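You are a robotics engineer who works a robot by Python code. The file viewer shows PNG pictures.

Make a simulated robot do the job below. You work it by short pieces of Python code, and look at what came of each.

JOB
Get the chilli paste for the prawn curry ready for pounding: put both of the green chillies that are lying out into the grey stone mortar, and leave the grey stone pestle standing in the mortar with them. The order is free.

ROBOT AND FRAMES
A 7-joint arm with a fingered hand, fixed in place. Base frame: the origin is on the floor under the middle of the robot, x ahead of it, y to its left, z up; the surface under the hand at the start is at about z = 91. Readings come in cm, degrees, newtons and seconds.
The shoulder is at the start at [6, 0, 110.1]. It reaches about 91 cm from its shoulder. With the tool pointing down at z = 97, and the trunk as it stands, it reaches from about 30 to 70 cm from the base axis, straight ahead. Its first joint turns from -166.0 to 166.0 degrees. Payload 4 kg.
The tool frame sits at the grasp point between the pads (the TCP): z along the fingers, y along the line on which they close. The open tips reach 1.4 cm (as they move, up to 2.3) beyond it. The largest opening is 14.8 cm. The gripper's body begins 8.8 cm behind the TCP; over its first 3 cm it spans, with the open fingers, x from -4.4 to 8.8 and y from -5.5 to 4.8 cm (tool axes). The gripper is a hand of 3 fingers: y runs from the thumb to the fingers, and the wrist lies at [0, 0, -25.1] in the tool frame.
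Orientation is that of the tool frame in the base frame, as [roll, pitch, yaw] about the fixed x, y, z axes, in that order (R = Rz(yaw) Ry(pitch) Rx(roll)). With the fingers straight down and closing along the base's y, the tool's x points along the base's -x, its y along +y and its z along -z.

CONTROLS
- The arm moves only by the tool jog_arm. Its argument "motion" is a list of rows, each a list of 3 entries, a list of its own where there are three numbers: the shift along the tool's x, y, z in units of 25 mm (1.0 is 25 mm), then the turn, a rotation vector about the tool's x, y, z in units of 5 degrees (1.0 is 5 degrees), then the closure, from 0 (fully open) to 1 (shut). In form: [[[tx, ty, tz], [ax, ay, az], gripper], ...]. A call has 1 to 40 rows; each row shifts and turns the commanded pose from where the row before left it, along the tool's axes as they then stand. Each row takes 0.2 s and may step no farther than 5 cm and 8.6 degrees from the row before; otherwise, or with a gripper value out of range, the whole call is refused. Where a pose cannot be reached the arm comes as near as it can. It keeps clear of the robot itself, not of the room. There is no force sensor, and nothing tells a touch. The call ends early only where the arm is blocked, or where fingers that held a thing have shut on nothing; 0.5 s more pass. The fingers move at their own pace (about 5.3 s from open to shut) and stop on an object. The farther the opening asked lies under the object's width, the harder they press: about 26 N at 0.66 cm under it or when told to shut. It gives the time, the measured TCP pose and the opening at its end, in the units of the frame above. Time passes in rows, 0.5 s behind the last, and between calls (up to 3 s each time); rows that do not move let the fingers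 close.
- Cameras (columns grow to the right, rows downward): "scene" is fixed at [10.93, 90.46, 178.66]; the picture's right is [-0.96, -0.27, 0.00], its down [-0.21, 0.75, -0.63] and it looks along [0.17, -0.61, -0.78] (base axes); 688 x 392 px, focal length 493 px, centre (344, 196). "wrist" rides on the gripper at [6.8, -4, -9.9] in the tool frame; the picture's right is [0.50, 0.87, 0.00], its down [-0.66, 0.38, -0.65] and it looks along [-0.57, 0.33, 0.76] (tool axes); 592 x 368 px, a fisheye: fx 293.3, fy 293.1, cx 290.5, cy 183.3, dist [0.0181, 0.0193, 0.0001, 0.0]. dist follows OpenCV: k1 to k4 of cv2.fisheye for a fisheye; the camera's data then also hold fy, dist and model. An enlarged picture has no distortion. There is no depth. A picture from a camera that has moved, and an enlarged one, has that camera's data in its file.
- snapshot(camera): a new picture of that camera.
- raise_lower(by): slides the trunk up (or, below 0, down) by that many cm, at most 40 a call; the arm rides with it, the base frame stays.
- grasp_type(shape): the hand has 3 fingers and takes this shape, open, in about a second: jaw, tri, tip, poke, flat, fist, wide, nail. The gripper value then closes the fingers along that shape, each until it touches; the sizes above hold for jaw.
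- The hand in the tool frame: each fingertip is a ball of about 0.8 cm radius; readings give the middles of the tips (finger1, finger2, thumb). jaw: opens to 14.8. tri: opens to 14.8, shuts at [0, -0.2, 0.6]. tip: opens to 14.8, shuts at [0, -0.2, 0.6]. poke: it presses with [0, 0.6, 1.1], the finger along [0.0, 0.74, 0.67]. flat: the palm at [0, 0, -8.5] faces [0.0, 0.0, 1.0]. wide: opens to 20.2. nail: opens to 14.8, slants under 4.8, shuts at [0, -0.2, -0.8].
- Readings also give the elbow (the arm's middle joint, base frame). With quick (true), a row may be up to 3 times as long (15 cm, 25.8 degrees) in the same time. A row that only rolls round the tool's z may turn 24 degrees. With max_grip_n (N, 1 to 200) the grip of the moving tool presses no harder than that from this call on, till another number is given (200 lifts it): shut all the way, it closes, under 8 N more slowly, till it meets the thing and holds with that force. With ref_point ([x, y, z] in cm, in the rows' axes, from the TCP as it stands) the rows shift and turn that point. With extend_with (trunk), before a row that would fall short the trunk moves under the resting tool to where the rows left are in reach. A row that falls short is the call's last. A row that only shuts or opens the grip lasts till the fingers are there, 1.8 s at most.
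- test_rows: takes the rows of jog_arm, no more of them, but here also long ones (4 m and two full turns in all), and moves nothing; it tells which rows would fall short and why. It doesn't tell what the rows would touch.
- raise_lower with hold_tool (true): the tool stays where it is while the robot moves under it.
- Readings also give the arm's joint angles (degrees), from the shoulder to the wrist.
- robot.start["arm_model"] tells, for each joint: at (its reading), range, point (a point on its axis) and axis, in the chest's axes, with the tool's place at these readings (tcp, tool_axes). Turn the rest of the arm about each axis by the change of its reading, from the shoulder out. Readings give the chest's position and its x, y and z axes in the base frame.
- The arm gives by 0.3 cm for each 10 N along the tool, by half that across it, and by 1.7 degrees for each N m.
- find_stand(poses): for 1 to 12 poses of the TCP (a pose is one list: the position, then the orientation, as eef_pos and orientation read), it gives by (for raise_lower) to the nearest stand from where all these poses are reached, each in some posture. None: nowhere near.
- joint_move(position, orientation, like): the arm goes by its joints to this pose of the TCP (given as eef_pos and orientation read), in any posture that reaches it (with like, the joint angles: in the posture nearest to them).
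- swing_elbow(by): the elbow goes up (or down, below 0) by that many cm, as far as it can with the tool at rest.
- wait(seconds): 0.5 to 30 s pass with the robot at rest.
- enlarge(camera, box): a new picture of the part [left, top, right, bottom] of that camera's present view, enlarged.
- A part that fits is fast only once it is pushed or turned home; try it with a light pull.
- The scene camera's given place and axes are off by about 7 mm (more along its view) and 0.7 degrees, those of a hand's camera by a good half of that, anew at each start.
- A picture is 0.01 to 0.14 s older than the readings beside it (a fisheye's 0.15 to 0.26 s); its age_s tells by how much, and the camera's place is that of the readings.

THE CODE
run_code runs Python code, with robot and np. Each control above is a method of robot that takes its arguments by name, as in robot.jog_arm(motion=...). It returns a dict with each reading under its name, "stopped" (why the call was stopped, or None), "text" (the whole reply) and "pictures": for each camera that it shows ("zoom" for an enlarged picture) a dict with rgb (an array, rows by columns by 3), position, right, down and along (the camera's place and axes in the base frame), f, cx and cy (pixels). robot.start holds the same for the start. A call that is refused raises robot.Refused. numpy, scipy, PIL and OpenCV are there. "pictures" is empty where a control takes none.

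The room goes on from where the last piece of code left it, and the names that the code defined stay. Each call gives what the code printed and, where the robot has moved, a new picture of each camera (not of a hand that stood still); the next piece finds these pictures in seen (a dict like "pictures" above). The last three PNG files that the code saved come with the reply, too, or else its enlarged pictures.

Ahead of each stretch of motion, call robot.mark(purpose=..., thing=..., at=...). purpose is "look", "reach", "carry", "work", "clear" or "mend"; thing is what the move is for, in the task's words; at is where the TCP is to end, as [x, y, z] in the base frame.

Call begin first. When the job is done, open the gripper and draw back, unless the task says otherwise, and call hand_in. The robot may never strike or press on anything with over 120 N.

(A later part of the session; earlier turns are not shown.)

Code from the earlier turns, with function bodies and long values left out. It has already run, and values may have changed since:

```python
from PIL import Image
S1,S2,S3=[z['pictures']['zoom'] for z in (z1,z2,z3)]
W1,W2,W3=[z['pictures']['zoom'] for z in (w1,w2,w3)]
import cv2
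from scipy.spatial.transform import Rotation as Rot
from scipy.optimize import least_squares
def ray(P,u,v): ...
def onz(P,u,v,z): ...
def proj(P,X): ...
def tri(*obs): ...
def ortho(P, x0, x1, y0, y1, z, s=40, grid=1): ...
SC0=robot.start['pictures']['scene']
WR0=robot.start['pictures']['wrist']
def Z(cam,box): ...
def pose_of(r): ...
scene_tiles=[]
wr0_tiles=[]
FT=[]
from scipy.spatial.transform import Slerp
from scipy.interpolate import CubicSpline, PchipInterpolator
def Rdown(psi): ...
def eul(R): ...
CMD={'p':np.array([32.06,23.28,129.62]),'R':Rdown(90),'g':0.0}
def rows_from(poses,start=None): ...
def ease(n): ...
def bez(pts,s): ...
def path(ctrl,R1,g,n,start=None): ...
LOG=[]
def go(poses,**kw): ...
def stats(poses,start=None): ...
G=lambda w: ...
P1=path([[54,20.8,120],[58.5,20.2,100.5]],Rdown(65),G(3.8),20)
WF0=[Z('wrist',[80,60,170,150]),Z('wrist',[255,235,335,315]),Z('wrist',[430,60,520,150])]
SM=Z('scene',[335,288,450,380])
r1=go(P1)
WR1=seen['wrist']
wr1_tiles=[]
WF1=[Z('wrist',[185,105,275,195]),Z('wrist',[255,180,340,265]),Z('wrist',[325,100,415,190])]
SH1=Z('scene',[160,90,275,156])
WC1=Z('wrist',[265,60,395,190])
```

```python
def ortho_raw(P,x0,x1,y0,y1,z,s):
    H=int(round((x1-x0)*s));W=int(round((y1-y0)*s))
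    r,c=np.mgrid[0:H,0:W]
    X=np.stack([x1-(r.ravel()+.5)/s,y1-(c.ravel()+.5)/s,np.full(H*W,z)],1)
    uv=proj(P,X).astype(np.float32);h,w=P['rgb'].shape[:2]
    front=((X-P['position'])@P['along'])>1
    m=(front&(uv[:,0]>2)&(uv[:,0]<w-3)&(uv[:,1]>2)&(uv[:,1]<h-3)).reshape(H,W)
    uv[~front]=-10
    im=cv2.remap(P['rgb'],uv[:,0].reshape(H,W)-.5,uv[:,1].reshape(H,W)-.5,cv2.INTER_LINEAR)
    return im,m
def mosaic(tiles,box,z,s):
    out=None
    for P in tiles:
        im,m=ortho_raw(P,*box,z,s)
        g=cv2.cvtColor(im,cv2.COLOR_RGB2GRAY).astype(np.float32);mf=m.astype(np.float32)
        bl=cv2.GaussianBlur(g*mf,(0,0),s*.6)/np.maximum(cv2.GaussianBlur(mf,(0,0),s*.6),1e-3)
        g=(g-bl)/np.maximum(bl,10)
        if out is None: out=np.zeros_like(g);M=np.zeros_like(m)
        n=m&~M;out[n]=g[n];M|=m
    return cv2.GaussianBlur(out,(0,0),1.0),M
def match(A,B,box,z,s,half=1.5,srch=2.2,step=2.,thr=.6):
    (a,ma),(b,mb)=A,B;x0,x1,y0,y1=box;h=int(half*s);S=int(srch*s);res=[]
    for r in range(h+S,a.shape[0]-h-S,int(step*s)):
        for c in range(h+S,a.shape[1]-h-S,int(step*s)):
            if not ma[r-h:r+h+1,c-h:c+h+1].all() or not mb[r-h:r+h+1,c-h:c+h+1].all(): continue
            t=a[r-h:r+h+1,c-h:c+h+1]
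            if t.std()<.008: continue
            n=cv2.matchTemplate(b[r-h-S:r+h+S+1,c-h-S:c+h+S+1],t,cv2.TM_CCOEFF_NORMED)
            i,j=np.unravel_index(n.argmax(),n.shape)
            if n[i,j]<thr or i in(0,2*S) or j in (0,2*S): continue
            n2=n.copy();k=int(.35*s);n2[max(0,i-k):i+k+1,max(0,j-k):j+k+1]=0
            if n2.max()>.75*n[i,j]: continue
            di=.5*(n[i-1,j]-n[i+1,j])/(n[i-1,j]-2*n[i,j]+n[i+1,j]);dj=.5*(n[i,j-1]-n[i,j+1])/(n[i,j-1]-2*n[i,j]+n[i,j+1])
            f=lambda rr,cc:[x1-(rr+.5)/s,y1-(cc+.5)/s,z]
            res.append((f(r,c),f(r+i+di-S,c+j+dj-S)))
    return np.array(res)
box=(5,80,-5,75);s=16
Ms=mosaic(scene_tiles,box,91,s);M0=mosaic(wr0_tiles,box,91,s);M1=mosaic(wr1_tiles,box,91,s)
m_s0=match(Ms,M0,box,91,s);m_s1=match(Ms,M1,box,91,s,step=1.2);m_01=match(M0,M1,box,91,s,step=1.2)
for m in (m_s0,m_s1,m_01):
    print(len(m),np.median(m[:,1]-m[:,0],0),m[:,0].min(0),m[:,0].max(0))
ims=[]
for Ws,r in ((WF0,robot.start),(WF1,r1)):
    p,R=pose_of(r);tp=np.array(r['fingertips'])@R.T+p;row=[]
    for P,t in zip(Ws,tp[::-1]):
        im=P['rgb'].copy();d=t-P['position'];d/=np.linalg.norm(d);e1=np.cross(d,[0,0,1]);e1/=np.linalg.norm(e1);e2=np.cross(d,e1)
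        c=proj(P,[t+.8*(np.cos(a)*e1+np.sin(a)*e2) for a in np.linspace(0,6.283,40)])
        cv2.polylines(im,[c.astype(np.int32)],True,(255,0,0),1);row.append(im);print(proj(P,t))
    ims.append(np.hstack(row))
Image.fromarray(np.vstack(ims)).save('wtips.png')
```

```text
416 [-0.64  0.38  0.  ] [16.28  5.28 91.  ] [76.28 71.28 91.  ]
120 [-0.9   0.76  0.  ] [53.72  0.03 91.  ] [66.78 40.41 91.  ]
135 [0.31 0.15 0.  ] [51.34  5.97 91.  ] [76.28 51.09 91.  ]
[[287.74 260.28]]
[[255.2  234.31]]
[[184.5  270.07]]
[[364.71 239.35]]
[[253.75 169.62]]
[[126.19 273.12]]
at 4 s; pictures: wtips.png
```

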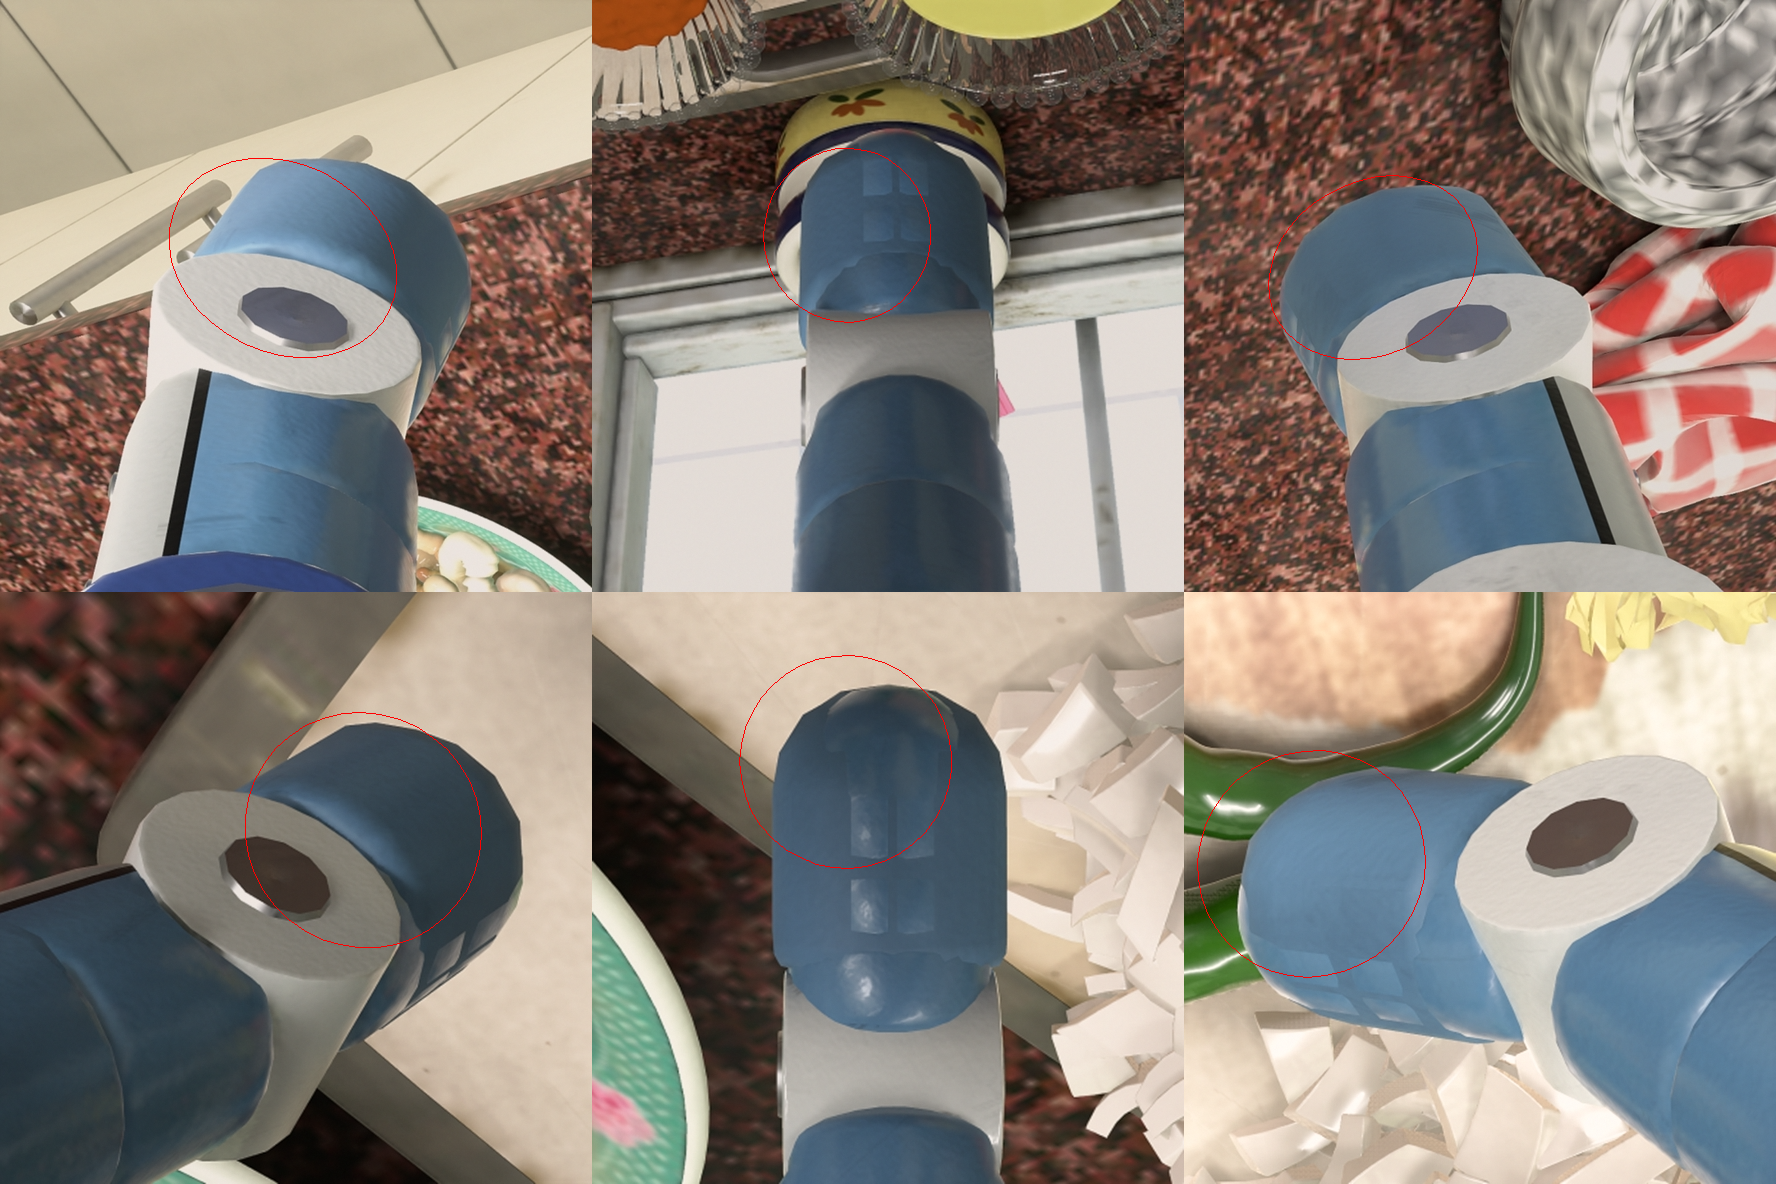

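```python
def axes(P): 
    A=np.stack([P['right'],P['down'],P['along']],1);u,_,vt=np.linalg.svd(A);return u@vt
VIEWS={'s':SC0,'w0':WR0,'w1':WR1}
def camdir(P,X):
    d=(np.atleast_2d(X)-P['position'])@axes(P);return d/np.linalg.norm(d,axis=1,keepdims=True)
def pixdir(P,u,v): return ray(P,u,v)[1]@axes(P)
board=np.array([[64.5,11.5],[46.5,26.5],[72,58],[91,43]],np.float32)
def inb(X): return np.array([cv2.pointPolygonTest(board,(float(x[0]),float(x[1])),True) for x in X])
PAIRS=[]
def addpairs(a,b,m):
    d=inb(m[:,0])
    k=d<-2.5
    if k.any(): PAIRS.append((a,b,camdir(VIEWS[a],m[k,0]),camdir(VIEWS[b],m[k,1])))
    return m[d>1]
mb={}
for a,b,m in (('s','w0',m_s0),('s','w1',m_s1),('w0','w1',m_01)): mb[a,b]=addpairs(a,b,m)
def tipsw(r):
    p,R=pose_of(r);return np.array(r['fingertips'])@R.T+p
T0,T1=tipsw(robot.start),tipsw(r1)
KN=[('w0',pixdir(WF0[0],347,268),T0[2],.08),('w0',pixdir(WF0[1],303,222),T0[1],.08),('w0',pixdir(WF0[2],212,288),T0[0],.08),
('w1',pixdir(WF1[0],402,258),T1[2],.06),('w1',pixdir(WF1[1],298,196),T1[1],.06),('w1',pixdir(WF1[2],168,296),T1[0],.06),
('s',pixdir(FT[0],330.6,227),T0[0],.1),('s',pixdir(FT[1],327.6,233.8),T0[1],.1),('s',pixdir(FT[2],330.9,163),T0[2],.1),
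('s',pixdir(SH1,394,337),T1[0],.1),('s',pixdir(SH1,311,279),T1[1],.1),('s',pixdir(SH1,435,245),T1[2],.1)]
def campose(x,name,P=None,noise=True):
    P=VIEWS[name] if P is None else P
    A=axes(P);o=np.array(P['position'],float);e=x[0:6] if name=='s' else x[6:12]
    o=o+A@e[:3];A=A@Rot.from_rotvec(e[3:],degrees=True).as_matrix()
    wn=[k for k in VIEWS if k!='s']
    if name in wn and noise and len(x)>=19+6*wn.index(name):
        i=wn.index(name);n=x[13+6*i:19+6*i];o=o+n[:3];A=Rot.from_rotvec(n[3:],degrees=True).as_matrix()@A
    return o,A
def resid(x,split=False):
    C={k:campose(x,k) for k in VIEWS};r1_=[];r2=[]
    for a,b,da,db in PAIRS:
        pts=[]
        for n,d in ((a,da),(b,db)):
            o,A=C[n];D=d@A.T;pts.append(o+D*((x[12]-o[2])/D[:,2])[:,None])
        e=(pts[0]-pts[1])[:,:2]/.06;n=np.linalg.norm(e,axis=1,keepdims=True)+1e-9
        r1_.append((e*np.sqrt(np.log1p(n**2))/n).ravel())
    for n,d,X,sg in KN:
        o,A=campose(x,n,noise=False);D=A@d;v=X-o;r2.append((v-D*(v@D))/sg)
    pr=np.r_[x[0:3]/[.5,.5,.9],x[3:6]/.5,x[6:9]/.3,x[9:12]/.3,(x[12]-91)/.5,(x[13:].reshape(-1,6)/[.05,.05,.05,.1,.1,.1]).ravel()]
    if split: return r1_,r2,pr
    return np.concatenate(r1_+r2+[pr])
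x0=np.zeros(25);x0[12]=91
sol=least_squares(resid,x0);XC=sol.x
print(XC[:6],XC[6:12],XC[12],XC[13:]);a,b,c=resid(XC,True);print([np.median(abs(q)) for q in a],np.array(b))
print('sd',np.sqrt(np.diag(np.linalg.inv(sol.jac.T@sol.jac)))[:13])
def fix(P,name):
    o,A=campose(XC,name,P);Q=dict(P);Q.update(position=o,right=A[:,0],down=A[:,1],along=A[:,2]);return Q
for (a,b),m in mb.items():
    for q in m:
        ua=proj(VIEWS[a],q[0])[0];ub=proj(VIEWS[b],q[1])[0]
        print(a,b,*tri((fix(VIEWS[a],a),*ua),(fix(VIEWS[b],b),*ub)))
```

```text
[-0.5   0.26  0.09 -0.18  0.48  0.77] [-0.4  -0.18 -0.33 -0.37  0.15  0.14] 91.04754303372953 [ 0.01 -0.08  0.    0.06 -0.02 -0.03 -0.01  0.01  0.06 -0.04 -0.02 -0.  ]
[np.float64(0.07960390031029341), np.float64(0.07563986301468888), np.float64(0.05827493684358245)] [[ 1.53  0.96  0.68]
 [ 1.04 -0.88  0.67]
 [ 1.05 -0.51 -0.43]
 [ 0.25  2.57 -0.17]
 [-1.75  0.21 -1.77]
 [-0.34 -0.13 -0.25]
 [ 0.28 -0.65  0.91]
 [ 0.2  -0.44  0.68]
 [ 0.97 -0.3   0.87]
 [-0.54 -1.54  1.02]
 [-1.12 -0.77 -0.02]
 [ 0.54  1.28 -0.87]]
sd [0.17 0.07 0.18 0.03 0.08 0.09 0.04 0.03 0.05 0.08 0.11 0.11 0.07]
s w0 [62.72 14.32 92.01] [0.01, 0.01]
s w0 [58.72 34.36 92.43] [0.17, 0.17]
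s w0 [59.1  32.04 92.02] [0.0, 0.0]
s w0 [59.06 30.08 92.01] [0.01, 0.01]
s w0 [59.02 28.14 92.06] [0.01, 0.01]
s w0 [58.99 26.13 91.98] [0.03, 0.03]
s w0 [57.2  36.01 92.04] [0.01, 0.01]
s w0 [57.16 34.06 92.06] [0.01, 0.01]
s w0 [57.02 24.2  92.  ] [0.02, 0.02]
s w0 [55.2  36.05 92.03] [0.03, 0.03]
s w0 [55.   24.29 92.07] [0.0, 0.0]
s w0 [54.97 22.33 92.07] [0.0, 0.0]
s w0 [53.01 24.35 92.09] [0.01, 0.01]
s w0 [51.03 26.48 92.31] [0.04, 0.04]
s w0 [49.14 26.35 92.07] [0.01, 0.01]
s w1 [58.39 25.82 91.96] [0.02, 0.02]
s w1 [58.35 24.66 91.97] [0.03, 0.03]
s w1 [57.38 37.5  91.96] [0.06, 0.06]
s w1 [57.37 36.34 91.97] [0.04, 0.04]
s w1 [57.37 35.18 91.99] [0.02, 0.02]
s w1 [57.35 34.01 91.99] [0.02, 0.02]
s w1 [57.18 23.51 91.98] [0.0, 0.0]
s w1 [57.08 20.13 92.12] [0.03, 0.03]
s w1 [56.2  37.52 91.95] [0.07, 0.07]
s w1 [56.14 36.36 91.95] [0.11, 0.11]
s w1 [56.11 35.2  91.98] [0.1, 0.1]
s w1 [56.01 23.54 91.99] [0.01, 0.01]
s w1 [55.98 22.38 91.99] [0.01, 0.01]
s w1 [55.97 20.05 91.99] [0.02, 0.02]
s w1 [54.81 23.57 92.01] [0.02, 0.02]
s w1 [54.8  22.41 92.01] [0.01, 0.01]
s w1 [54.79 21.25 92.01] [0.0, 0.0]
s w1 [53.67 23.57 91.98] [0.01, 0.01]
s w1 [53.64 22.43 92.01] [0.0, 0.0]
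s w1 [52.32 26.26 92.43] [0.02, 0.02]
s w1 [52.53 23.57 91.95] [0.0, 0.0]
w0 w1 [69.82 28.57 95.46] [0.06, 0.06]
w0 w1 [72.86 25.72 92.52] [0.0, 0.0]
w0 w1 [68.68 28.54 95.55] [0.03, 0.03]
w0 w1 [67.93 29.68 95.28] [0.03, 0.03]
w0 w1 [67.6  28.51 95.6 ] [0.01, 0.01]
w0 w1 [66.82 27.5  95.25] [0.01, 0.01]
w0 w1 [67.53 24.34 94.41] [0.04, 0.04]
w0 w1 [65.42 26.36 95.51] [0.04, 0.04]
w0 w1 [64.43 26.37 95.47] [0.01, 0.01]
w0 w1 [61.01 34.89 92.85] [0.02, 0.02]
w0 w1 [60.73 22.18 93.12] [0.02, 0.02]
w0 w1 [60.59 21.05 93.32] [0.01, 0.01]
w0 w1 [60.06 36.14 92.59] [0.02, 0.02]
w0 w1 [60.04 34.97 92.63] [0.01, 0.01]
w0 w1 [59.7  21.06 92.97] [0.0, 0.0]
w0 w1 [59.03 36.2  92.45] [0.01, 0.01]
w0 w1 [59.32 32.83 91.97] [0.02, 0.02]
w0 w1 [59.3  31.66 91.99] [0.02, 0.02]
w0 w1 [59.13 25.75 92.17] [0.03, 0.03]
w0 w1 [59.05 24.58 92.3 ] [0.01, 0.01]
w0 w1 [58.8  21.07 92.62] [0.01, 0.01]
w0 w1 [58.62 19.89 92.86] [0.03, 0.03]
w0 w1 [59.01 17.61 92.31] [0.01, 0.01]
w0 w1 [58.14 35.17 92.02] [0.01, 0.01]
w0 w1 [58.11 33.99 92.02] [0.03, 0.03]
w0 w1 [58.12 32.82 91.98] [0.03, 0.03]
w0 w1 [58.07 25.78 92.03] [0.02, 0.02]
w0 w1 [58.04 24.61 92.07] [0.01, 0.01]
w0 w1 [58.04 23.43 92.05] [0.02, 0.02]
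w0 w1 [57.77 19.91 92.42] [0.03, 0.03]
w0 w1 [57.83 18.76 92.34] [0.01, 0.01]
w0 w1 [57.98 17.6  92.11] [0.0, 0.0]
w0 w1 [56.96 37.52 91.97] [0.06, 0.06]
w0 w1 [56.96 36.34 91.97] [0.05, 0.05]
w0 w1 [56.97 35.18 91.98] [0.03, 0.03]
w0 w1 [56.98 34.01 91.96] [0.02, 0.02]
w0 w1 [56.99 32.85 91.98] [0.0, 0.0]
w0 w1 [56.77 19.91 92.18] [0.03, 0.03]
w0 w1 [56.79 18.76 92.15] [0.01, 0.01]
w0 w1 [55.69 35.12 92.1 ] [0.05, 0.05]
w0 w1 [55.76 25.8  92.  ] [0.0, 0.0]
w0 w1 [55.76 24.63 92.  ] [0.01, 0.01]
w0 w1 [55.69 23.42 92.06] [0.04, 0.04]
w0 w1 [55.69 22.25 92.05] [0.03, 0.03]
w0 w1 [55.76 19.93 91.94] [0.02, 0.02]
w0 w1 [54.45 24.59 92.19] [0.01, 0.01]
w0 w1 [54.53 23.42 92.05] [0.03, 0.03]
w0 w1 [54.53 22.25 92.05] [0.03, 0.03]
w0 w1 [54.52 21.1  92.05] [0.02, 0.02]
w0 w1 [53.09 25.69 92.5 ] [0.04, 0.04]
w0 w1 [53.4  23.43 91.98] [0.03, 0.03]
w0 w1 [53.39 22.26 92.  ] [0.03, 0.03]
w0 w1 [51.92 26.85 92.52] [0.03, 0.03]
w0 w1 [52.04 25.73 92.32] [0.02, 0.02]
w0 w1 [50.84 28.03 92.37] [0.05, 0.05]
at 4 s; pictures: none, as the robot has not moved
```

```python
cS1,cW1,cWC1=fix(S1,'s'),fix(W1,'w0'),fix(WC1,'w1')
bx=(53,67,15,29);sc=46
def draw(im,c,rs,psi,bx=bx,sc=sc):
    for r,col in zip(rs,((255,0,0),(0,0,255))):
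        for k in range(3):
            a=np.radians(psi+60+120*k);q=np.array(c)+r*np.array([np.cos(a),np.sin(a)])
            cv2.circle(im,(int((bx[3]-q[1])*sc),int((bx[1]-q[0])*sc)),int(.83*sc),col,1)
    return im
ims=[draw(ortho(P,*bx,92.65,sc),(58.75,20.0),(2.3,1.8),65) for P in (cS1,cW1,cWC1)]
Image.fromarray(np.hstack(ims)).save('o1.png')
```

```text
at 4 s; pictures: o1.png
```

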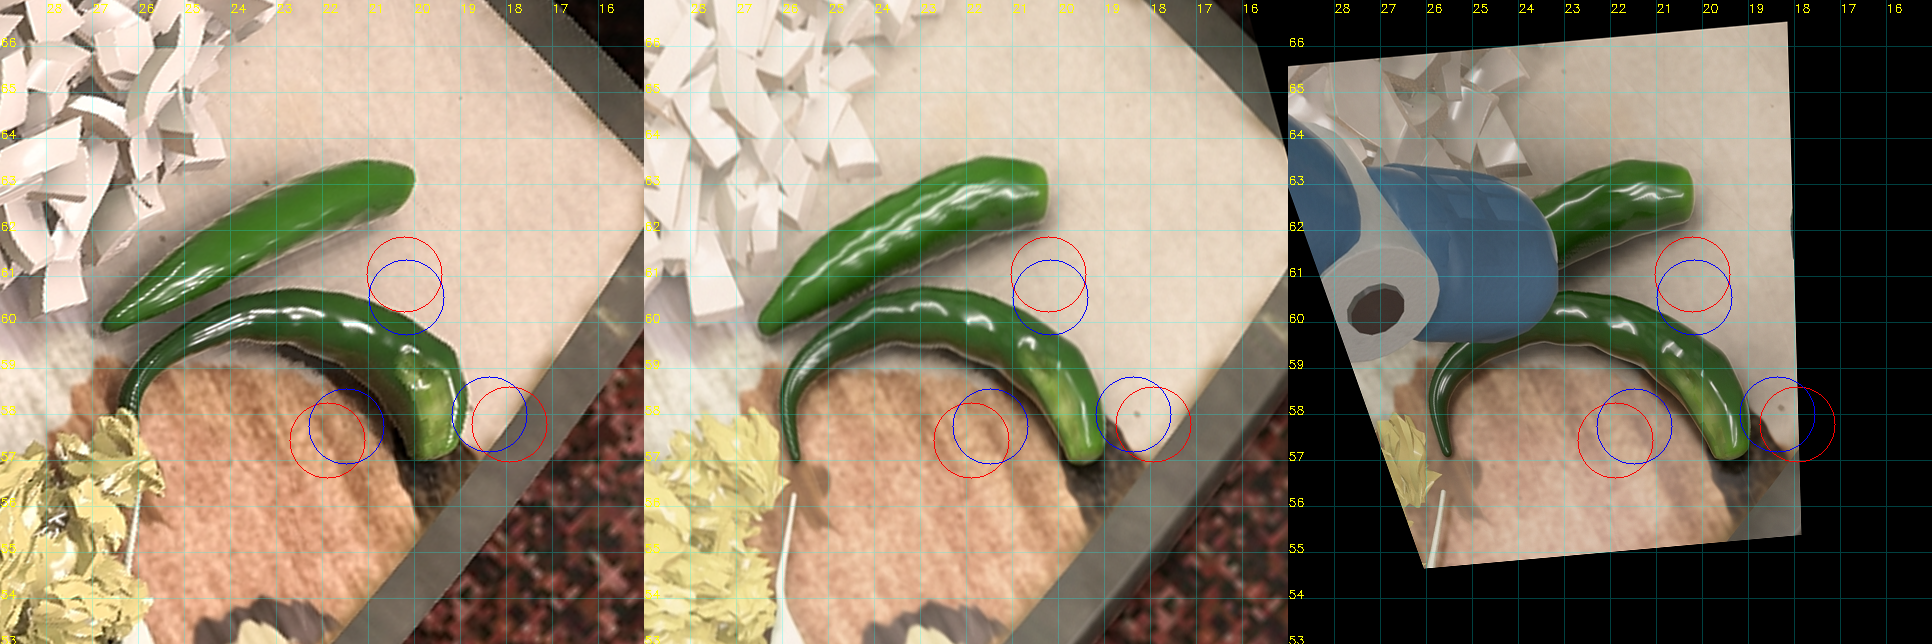

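```python
robot.mark(purpose='reach',thing='curved green chilli',at=[58.85,20.07,93.55])
P2=path([[58.85,20.07,97],[58.85,20.07,93.58]],Rdown(66),G(3.0),9);stats(P2)
r2=go(P2,max_grip_n=6)
a=Z('scene',[160,122,275,188]);b=Z('wrist',[225,85,375,235])
```

```text
9 rows; max step 1.1507846788153224 max turn 0.1659807956104271
t: 6.6
eef_pos: [58.8, 20.13, 93.47]
orientation: [179.9, 0.2, 156.1]
width: 3.05
shape: jaw
fingertips: [[1.95, 1.05, 0.62], [-1.96, 1.1, 0.54], [-0.02, -2.25, 0.61]]
joint angles: [-25.5, 45.4, -7.7, 73.9, 6.0, 60.9, -49.0]
elbow: [30.29, 10.91, 131.16]
joints allow a turn about the tool's z of: [250.0, -150.0]
trunk travel left (down, up): [-53.6, 5.4]
chest position: [0.09, 0.07, 109.98]
chest axes: [[1.0, 0.0, -0.0001], [0.0, 1.0, -0.0001], [0.0001, 0.0001, 1.0]]
stopped None cmd [58.85 20.07 93.58] [180.   0. 156.]
at 7 s; pictures: scene, wrist, 068_zoom.png, 069_zoom.png
```

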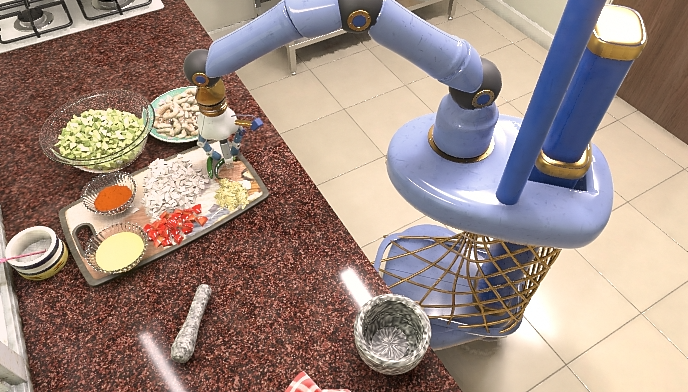

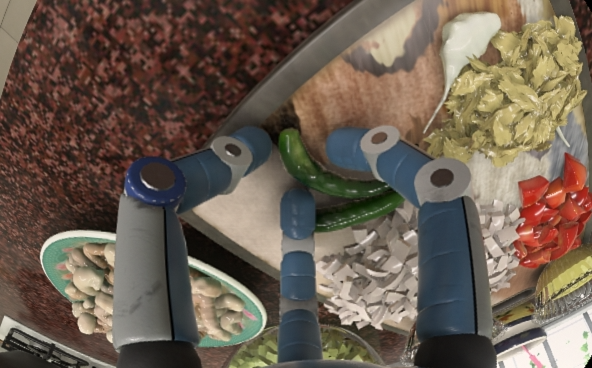

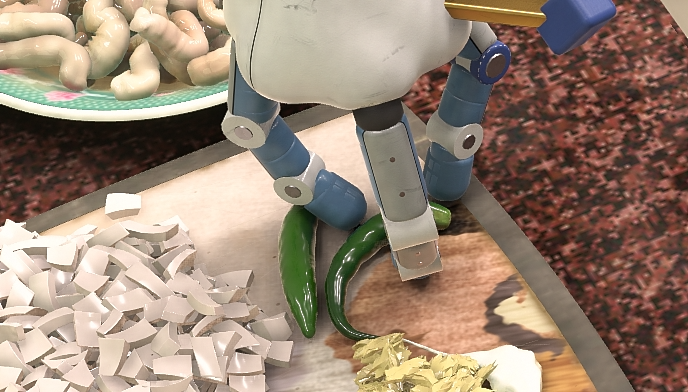

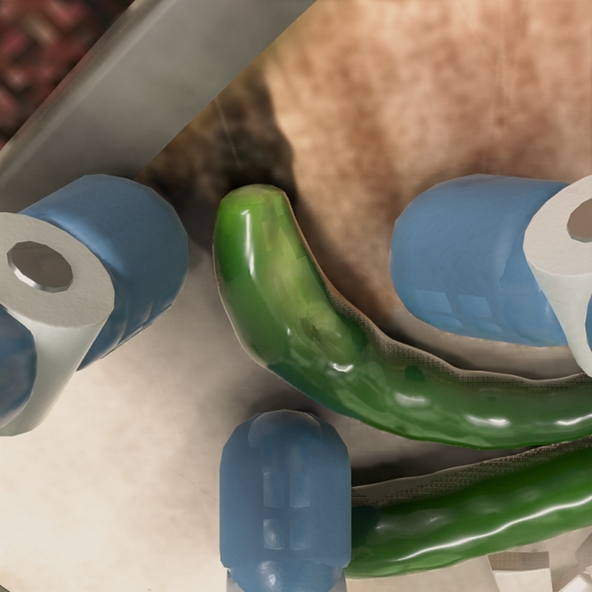

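```python
def hold(g,n=1): return [(CMD['p'],CMD['R'],g)]*n
r3=go(hold(G(1.25),2),max_grip_n=6)
b=Z('wrist',[225,85,375,235]);Image.fromarray(b['rgb']).save('g.png')
cSM,cW3=fix(SM,'s'),fix(W3,'w0')
print('floor centre',tri((cSM,333,238),(cW3,186,326)))
Image.fromarray(SM['rgb'][:,150:540]).resize((1170,1176),Image.BICUBIC).save('m1.png')
Image.fromarray(W3['rgb'][130:520,70:460]).resize((1170,1170),Image.BICUBIC).save('m2.png')
```

```text
t: 10.9
eef_pos: [58.79, 20.13, 93.48]
orientation: [179.9, 0.2, 156.1]
width: 1.61
shape: jaw
fingertips: [[1.26, 0.81, 0.39], [-1.18, 0.6, 0.51], [0.06, -1.3, 0.47]]
joint angles: [-25.5, 45.4, -7.7, 74.0, 6.1, 60.8, -49.0]
elbow: [29.91, 10.71, 130.97]
joints allow a turn about the tool's z of: [250.0, -150.0]
trunk travel left (down, up): [-53.6, 5.4]
chest position: [0.09, 0.07, 109.98]
chest axes: [[1.0, 0.0, -0.0001], [0.0, 1.0, -0.0001], [0.0001, 0.0001, 1.0]]
stopped None cmd [58.85 20.07 93.58] [180.   0. 156.]
floor centre (array([12.52, 55.38, 93.76]), [0.1, 0.1])
at 11 s; pictures: scene, wrist, g.png, m1.png, m2.png
```

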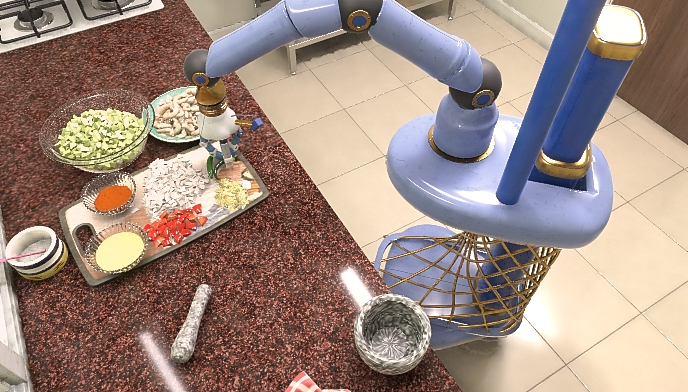

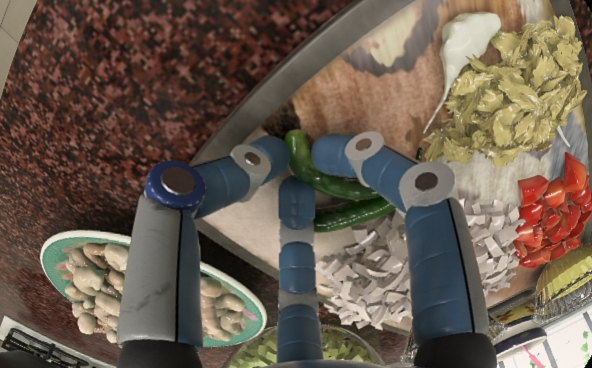

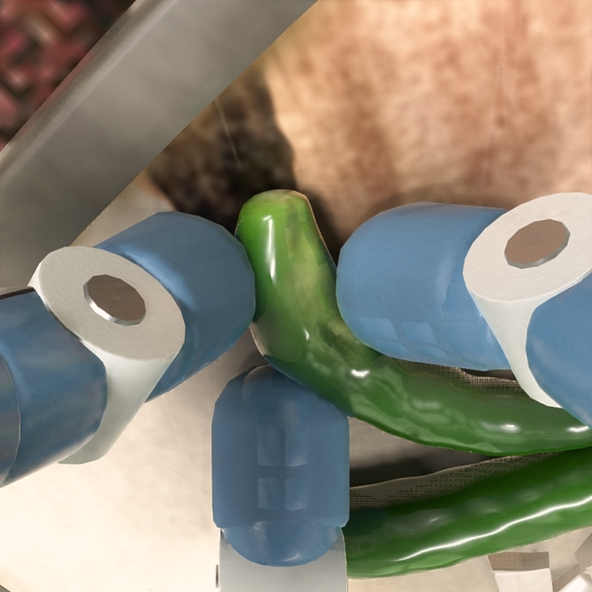

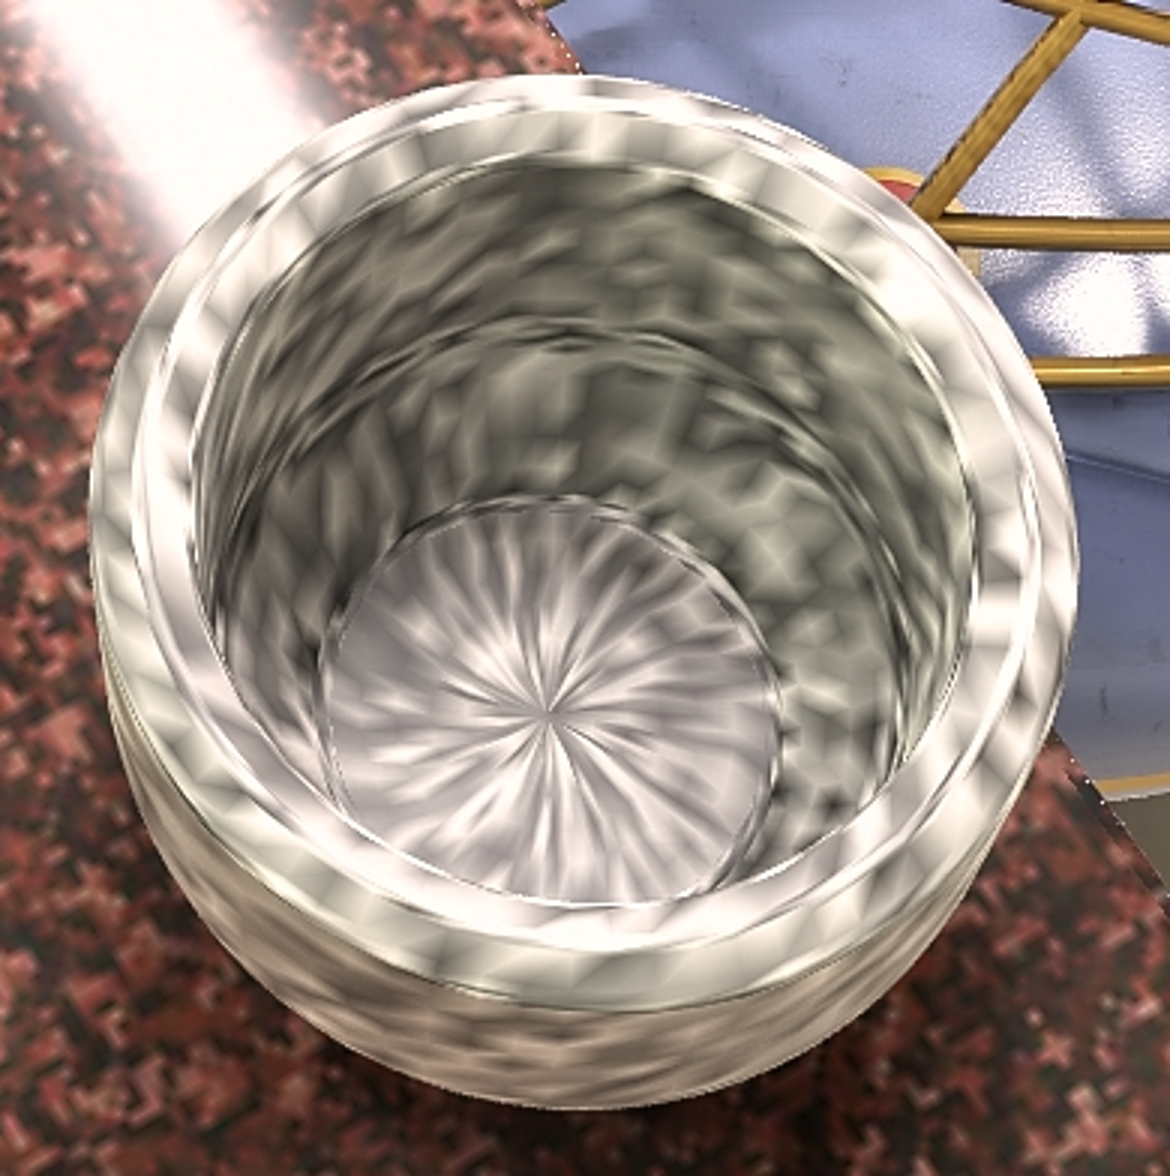

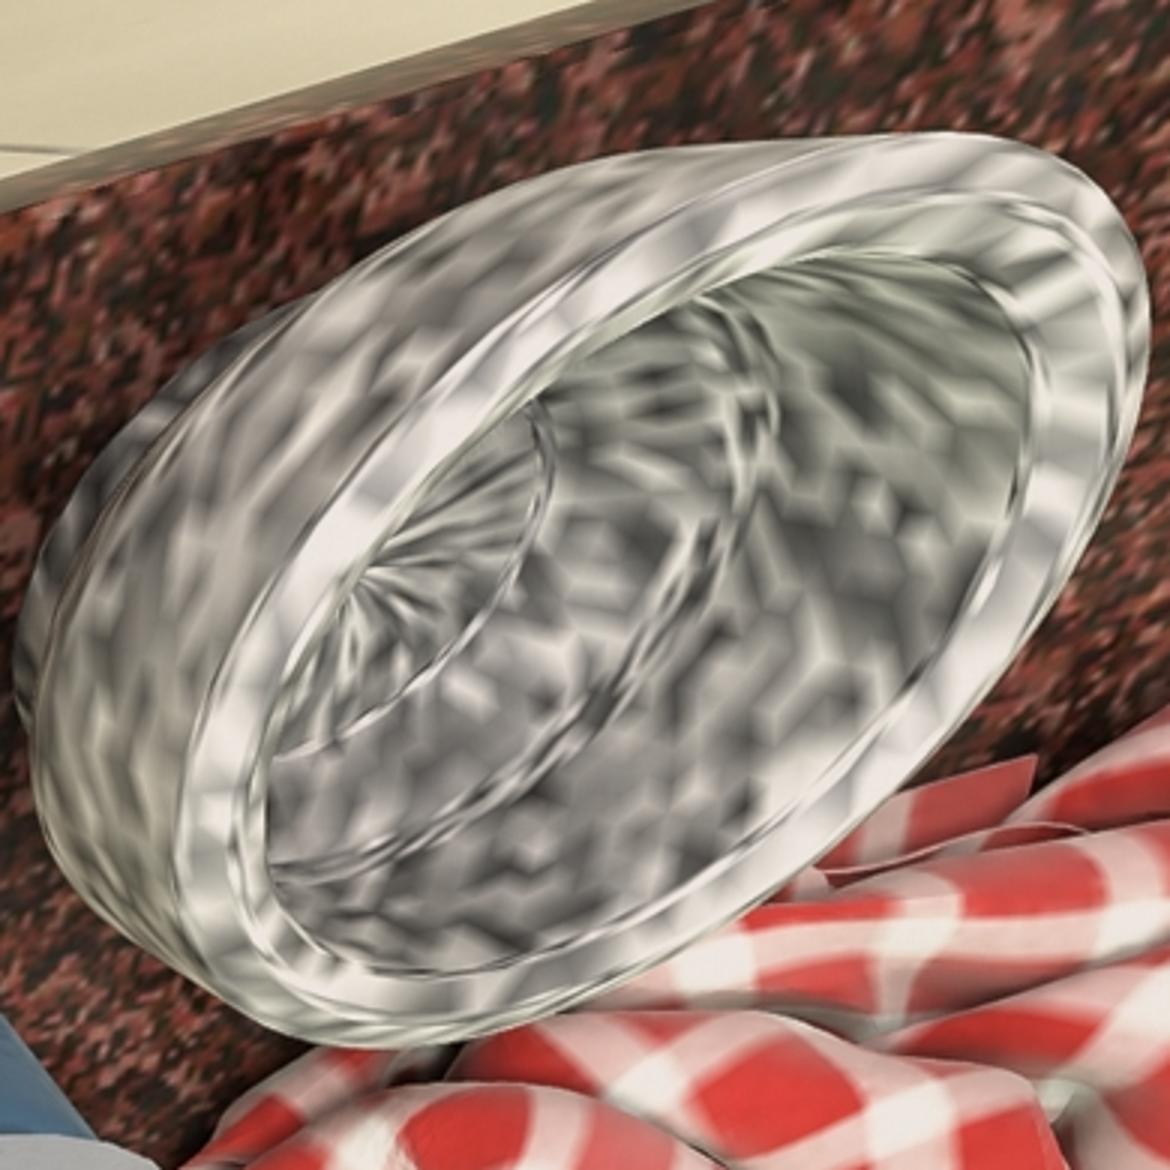

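```python
f1=lambda L:[(150+u/3,v/3) for u,v in L];f2=lambda L:[(70+u/3,130+v/3) for u,v in L]
circ={'inner':(f1([(192,480),(250,315),(400,195),(560,160),(720,195),(880,325),(975,550),(940,710),(800,855),(610,905),(420,860),(230,680)]),
               f2([(880,250),(1030,360),(1000,550),(850,760),(640,915),(420,975),(270,870),(280,710),(450,480),(700,295)])),
'top':(f1([(140,510),(230,265),(400,130),(560,102),(760,150),(950,315),(1032,560),(960,780),(800,910),(600,950),(400,900),(200,710)]),
       f2([(950,195),(1118,330),(1060,560),(700,920),(400,1020),(235,870),(300,640),(600,320),(780,225)])),
'floor':(f1([(322,690),(400,545),(550,500),(700,565),(780,720),(730,870)]),f2([(535,410),(548,480),(490,610),(400,700),(290,755)])),
'mid':(f1([(300,440),(420,350),(560,330),(720,370),(850,500),(900,680)]),f2([(720,310),(760,420),(700,570),(590,720),(440,830),(300,880)]))}
def mres(x):
    r=[]
    for i,(k,(a,b)) in enumerate(circ.items()):
        for P,L in ((cSM,a),(cW3,b)):
            for u,v in L: r.append(np.linalg.norm(onz(P,u,v,x[2+2*i])[:2]-x[:2])-x[3+2*i])
    return r
so=least_squares(mres,[12.5,55.3,101,5,102,6,94,3,97,5]);print(so.x,np.std(so.fun))
MC=so.x[:2]
print('outer',[np.linalg.norm(onz(cSM,u,v,so.x[4]-.3)[:2]-MC) for u,v in f1([(90,520),(560,75),(1080,560),(600,1010)])])
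```

```text
[ 12.46  55.28 100.03   5.14 100.35   5.8   93.49   3.19  95.64   4.73] 0.05444159068289991
outer [np.float64(6.450827589767723), np.float64(6.443875900781443), np.float64(6.501975050289002), np.float64(6.476756382584743)]
at 11 s; pictures: none, as the robot has not moved
```

```python
WR3=seen['wrist'];SC3=seen['scene']
def totool(P,r):
    p,R=pose_of(r);o,A=campose(XC,'w',P);Q=dict(P);Q.update(position=R.T@(o-p),right=R.T@A[:,0],down=R.T@A[:,1],along=R.T@A[:,2]);return Q
TW=totool(WR1,r1);print(TW['position'])
def joint(u,v,ang,side,h):
    o,d=ray(TW,u,v);a=np.radians(ang);e=np.array([np.cos(a),np.sin(a),0]);n=np.array([-np.sin(a),np.cos(a),0])*side
    X=o+d*(h-o@n)/(d@n);return np.array([X@e,X[2]]),np.linalg.norm(X-o)
for w,(tm,td,fm,fd) in {14.8:((105,172),(118,103),(497,174),(479,107)),3.8:((147,175),(222,146),(451,176),(389,135)),3.05:((155,177),(232,150),(442,178),(380,137)),1.61:((175,180),(251,158),(426,182),(363,145))}.items():
    print(w,'thumb',joint(*tm,-90,1,1.15),joint(*td,-90,1,.9),'finger',joint(*fm,30,-1,1.0),joint(*fd,30,-1,.85))
cSH1=fix(SH1,'s');p,R=pose_of(r1)
for a,b in (((480,121),(147,175)),((456,203),(222,146))):
    X,e=tri((cSH1,*a),(fix(WR1,'w1'),*b));print((X-p)@R,e)
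cS2,cW2=fix(S2,'s'),fix(W2,'w0')
SP=Z('scene',[135,280,250,368])
bx2=(43,55,49,70)
Image.fromarray(np.vstack([ortho(P,*bx2,92.8,46) for P in (fix(SP,'s'),cW2)])).save('o1.png')
```

```text
[  6.97  -4.64 -10.08]
14.8 thumb (array([ 6.64, -5.01]), np.float64(7.971829532265129)) (array([ 7.86, -1.74]), np.float64(10.800767761403893)) finger (array([ 6.5 , -4.85]), np.float64(8.794604588607866)) (array([ 7.68, -1.64]), np.float64(11.45499802812385))
3.8 thumb (array([ 5.62, -4.53]), np.float64(8.101096950749302)) (array([ 3.86, -1.63]), np.float64(10.436320831091459)) finger (array([ 5.3 , -4.24]), np.float64(8.885813112751594)) (array([ 4.18, -1.02]), np.float64(11.250472867139894))
3.05 thumb (array([ 5.4 , -4.48]), np.float64(8.109325983228306)) (array([ 3.48, -1.6 ]), np.float64(10.489421720471299)) finger (array([ 5.04, -4.17]), np.float64(8.886334114268237)) (array([ 3.84, -0.91]), np.float64(11.333207044904668))
1.61 thumb (array([ 4.87, -4.3 ]), np.float64(8.206162204027178)) (array([ 2.73, -1.58]), np.float64(10.614926489666345)) finger (array([ 4.56, -4.07]), np.float64(8.8954945390013)) (array([ 3.12, -0.94]), np.float64(11.322924713966053))
[ 0.67 -5.7  -4.16] [0.02, 0.02]
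[ 0.64 -3.83 -1.33] [0.0, 0.0]
at 11 s; pictures: o1.png
```

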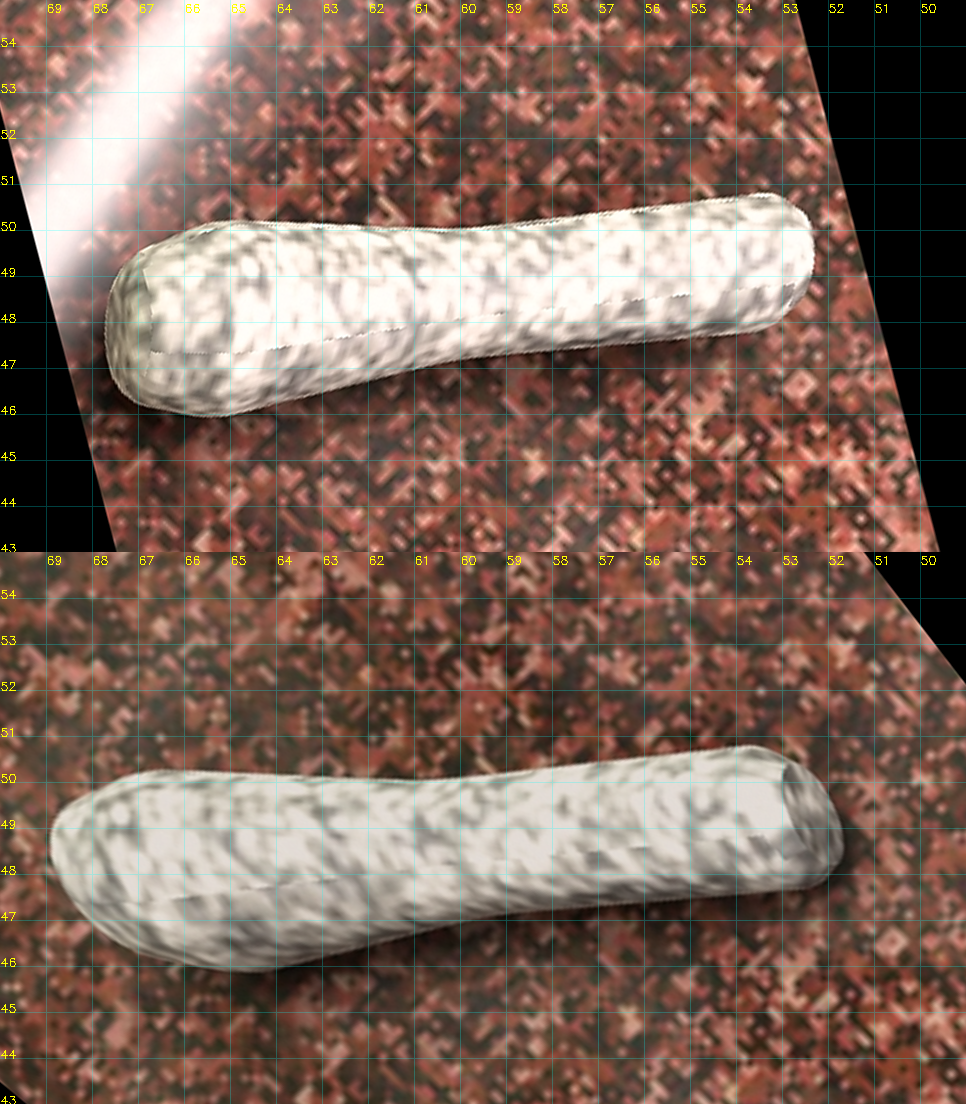

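```python
from scipy.optimize import minimize
WS=[1.61,3.05,3.8,14.8]
def fing(w,thumb):
    if thumb: mr=[4.9,5.45,5.7,6.75];mz=[-4.0,-4.15,-4.2,-4.7];dr=[2.7,3.46,3.83,7.9];dz=[-1.35,-1.35,-1.37,-1.5]
    else: mr=[4.56,5.06,5.33,6.6];mz=[-3.9,-4.,-4.05,-4.65];dr=[3.1,3.82,4.17,7.72];dz=[-.82,-.8,-.9,-1.5]
    tr=[1.4,2.25,2.67,8.2];I=lambda v:float(PchipInterpolator(WS,v)(w))
    return np.array([[4.0,-8.8],[I(mr),I(mz)],[I(dr),I(dz)],[I(tr),.58]])
def hand_spheres(w):
    S=[]
    for ang in (30,150,-90):
        J=fing(w,ang==-90);e=np.array([np.cos(np.radians(ang)),np.sin(np.radians(ang)),0]);rad=[1.1,1.1,1.0,.83]
        for i in range(3):
            for t in np.linspace(0,1,7):
                q=J[i]*(1-t)+J[i+1]*t;S.append([*(e*q[0]+[0,0,q[1]]),rad[i]*(1-t)+rad[i+1]*t])
    return np.array(S)
PROF=np.array([[0,93.5],[3.2,93.5],[4.73,95.64],[5.14,100.03],[5.8,100.35],[6.48,100.05],[6.7,96],[6,91]])
def dmort(X):
    q=np.stack([np.linalg.norm(X[:,:2]-MC,axis=1),X[:,2]],1);D=np.full(len(q),1e9);sg=np.ones(len(q))
    for a,b in zip(PROF[:-1],PROF[1:]):
        t=np.clip((q-a)@(b-a)/((b-a)@(b-a)),0,1);v=q-(a+t[:,None]*(b-a));d=np.linalg.norm(v,axis=1)
        n=np.array([-(b-a)[1],(b-a)[0]]);k=d<D;D[k]=d[k];sg[k]=np.sign(v@n)[k]
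    return D*sg
def clear(S,p,R): return dmort(S[:,:3]@R.T+p)-S[:,3]
cur=np.array([[57.4,19.55,.55],[58.2,19.65,.62],[59,20,.68],[59.6,20.9,.65],[60.05,22,.6],[60.15,23,.53],[59.95,24,.45],[59.5,25,.36],[58.8,25.65,.28],[58,25.87,.2],[57.1,25.75,.12]])
p,R=pose_of(r3)
CH1=np.c_[(np.c_[cur[:,:2],np.full(len(cur),92.65)]-p)@R,cur[:,2]]
def best_release(CH,psi,w,maxtilt,cl=.4):
    H=hand_spheres(w);H2=hand_spheres(1.61);com=(CH[:,:3]*CH[:,3:]**2).sum(0)/(CH[:,3]**2).sum();best=None
    def pr(x): return np.array([MC[0]+x[0],MC[1]+x[1],x[2]]),Rot.from_rotvec([x[3]*10,x[4]*10,0],degrees=True).as_matrix()@Rdown(psi)
    rng=np.random.default_rng(0)
    for k in range(8):
        s=minimize(lambda x:(pr(x)[0]+pr(x)[1]@com)[2],np.r_[rng.normal(0,1,2),104,rng.normal(0,1,2)],method='SLSQP',constraints=[{'type':'ineq','fun':lambda x:np.r_[clear(H,*pr(x))-cl,clear(H2,*pr(x))-cl,clear(CH,*pr(x))-cl,(maxtilt/10)**2-x[3]**2-x[4]**2]}])
        if s.success and (best is None or s.fun<best.fun): best=s
    print(maxtilt,'com z',round(best.fun,2),best.x);return pr(best.x)
for mt in (1,15,25,35,45): best_release(CH1,126,2.5,mt)
```

```text
1 com z 99.03 [ 1.27 -0.44 99.88 -0.05 -0.09]
15 com z 97.85 [ 1.07 -0.84 99.   -0.83 -1.25]
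25 com z 97.85 [ 1.07 -0.86 99.   -0.86 -1.25]
35 com z 97.85 [ 1.07 -0.86 99.   -0.86 -1.25]
45 com z 97.84 [ 1.06 -1.01 99.04 -1.15 -1.26]
at 11 s; pictures: none, as the robot has not moved
```

```python
AM=robot.start['arm_model'];Q0=np.array(AM['at']);QR=np.array(AM['range']);CHEST=np.array([.08,.07,110.])
def fk(q,chest=CHEST):
    R=np.eye(3);t=np.zeros(3);pts=[]
    for i in range(7):
        a=np.array(AM['axis'][i]);a/=np.linalg.norm(a);pt=np.array(AM['point'][i]);pts.append(R@pt+t+chest)
        Ri=Rot.from_rotvec(a*np.radians(q[i]-Q0[i])).as_matrix();t=t+R@(pt-Ri@pt);R=R@Ri
    return R@np.array(AM['tcp'])+t+chest,R@np.array(AM['tool_axes']).T,np.array(pts)
def ik(p,R,q0,chest=CHEST):
    q0=np.clip(q0,QR[:,0]+.01,QR[:,1]-.01)
    def f(q):
        a,B,_=fk(q,chest);return np.r_[a-p,Rot.from_matrix(B@R.T).as_rotvec(degrees=True)*.5,(q-q0)*.002]
    s=least_squares(f,q0,bounds=(QR[:,0],QR[:,1]));return s.x,np.linalg.norm(s.fun[:6])
print(fk(r3['joint angles'])[0],r3['eef_pos'])
def frame(z,e,side):
    # x along +-e (pestle axis), z approach
    x=e-z*(e@z);x=x/np.linalg.norm(x)*side;return np.stack([x,np.cross(z,x),z],1)
e0=np.array([-.1,.995,0])
for side in (1,-1):
    z=np.array([.12,.21,-.97]);z/=np.linalg.norm(z);Rg=frame(z,e0,side)
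    q,er=ik(np.array([49,56.2,92.9]),Rg,np.array([-52,70,0,30,0,60,-40.]));print(side,'grasp',q,er,'psi',np.degrees(np.arctan2(Rg[1,1],Rg[0,1])))
    for az in (0,30,130,150,170):
        h=np.array([np.cos(np.radians(az)),np.sin(np.radians(az)),0]);zz=h*np.cos(.58)+[0,0,-np.sin(.58)]
        Rp=frame(zz,np.array([0,0,-1.]),side);qq,er=ik(np.r_[MC,104.8]+4.3*h,Rp,q+[0,-20,0,40,0,0,0])
        print('  ',az,qq,round(er,2),round(np.degrees(Rot.from_matrix(Rg.T@Rp).magnitude())))
pR1,RR1=best_release(CH1,50,2.5,20)
```

```text
[58.93 20.18 93.51] [58.79, 20.13, 93.48]
1 grasp [-55.14  66.44 -10.83  35.68  13.18  64.74  41.19] 0.0008826597282128381 psi 5.739098498089606
   0 [-110.18   45.65  -16.07   75.01  -46.2    76.47   25.86] 0.0 100
   30 [-103.43   31.5    -4.85   99.25  -71.81   52.88   28.69] 0.0 122
   130 [-65.54  28.95   3.21 103.64  78.26  47.43 150.31] 0.0 156
   150 [-65.54  36.82   0.73  89.56  64.57  66.38 150.84] 0.0 140
   170 [-66.25  46.31   0.36  71.95  54.49  84.89 149.37] 0.0 124
-1 grasp [ -47.56   66.65   14.45   35.7   -12.41   64.68 -130.8 ] 0.000997833687873538 psi -174.2609015019104
   0 [ -94.81   45.02    9.53   75.02  -61.71   85.66 -147.38] 0.0 100
   30 [ -85.18   32.74   19.32   99.26  -81.56   62.71 -148.56] 0.0 122
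   130 [-49.09  31.    24.45 103.62  69.05  39.03 -26.1 ] 0.0 156
   150 [-51.14  38.57  21.54  89.54  52.97  58.43 -23.72] 0.0 140
   170 [-54.29  47.99  21.2   71.94  41.1   78.03 -24.34] 0.0 124
20 com z 97.85 [-0.58 -1.25 99.   -1.42  0.54]
at 11 s; pictures: none, as the robot has not moved
```

```python
robot.mark(purpose='carry',thing='curved green chilli',at=[float(v) for v in pR1])
P3=path([[58.85,20.07,96.5],[58.3,20.4,99]],Rdown(66),CMD['g'],9);stats(P3)
r4=go(P3)
a=Z('scene',[160,110,275,176]);b=Z('wrist',[245,75,415,245])
```

```text
9 rows; max step 0.9082149353367197 max turn 1.1345056274975316e-15
t: 13.2
eef_pos: [58.22, 20.45, 98.85]
orientation: [179.9, 0.2, 156.1]
width: 1.63
shape: jaw
fingertips: [[1.42, 0.8, 0.45], [-1.21, 0.71, 0.43], [-0.09, -1.31, 0.56]]
joint angles: [-25.9, 41.1, -7.6, 71.9, 5.2, 67.2, -48.0]
elbow: [28.58, 10.57, 133.3]
joints allow a turn about the tool's z of: [250.0, -150.0]
trunk travel left (down, up): [-53.6, 5.4]
chest position: [0.1, 0.07, 109.98]
chest axes: [[1.0, 0.0, -0.0001], [0.0, 1.0, -0.0001], [0.0001, 0.0001, 1.0]]
stopped None cmd [58.3 20.4 99. ] [180.   0. 156.]
at 13 s; pictures: scene, wrist, 076_zoom.png, 077_zoom.png
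```

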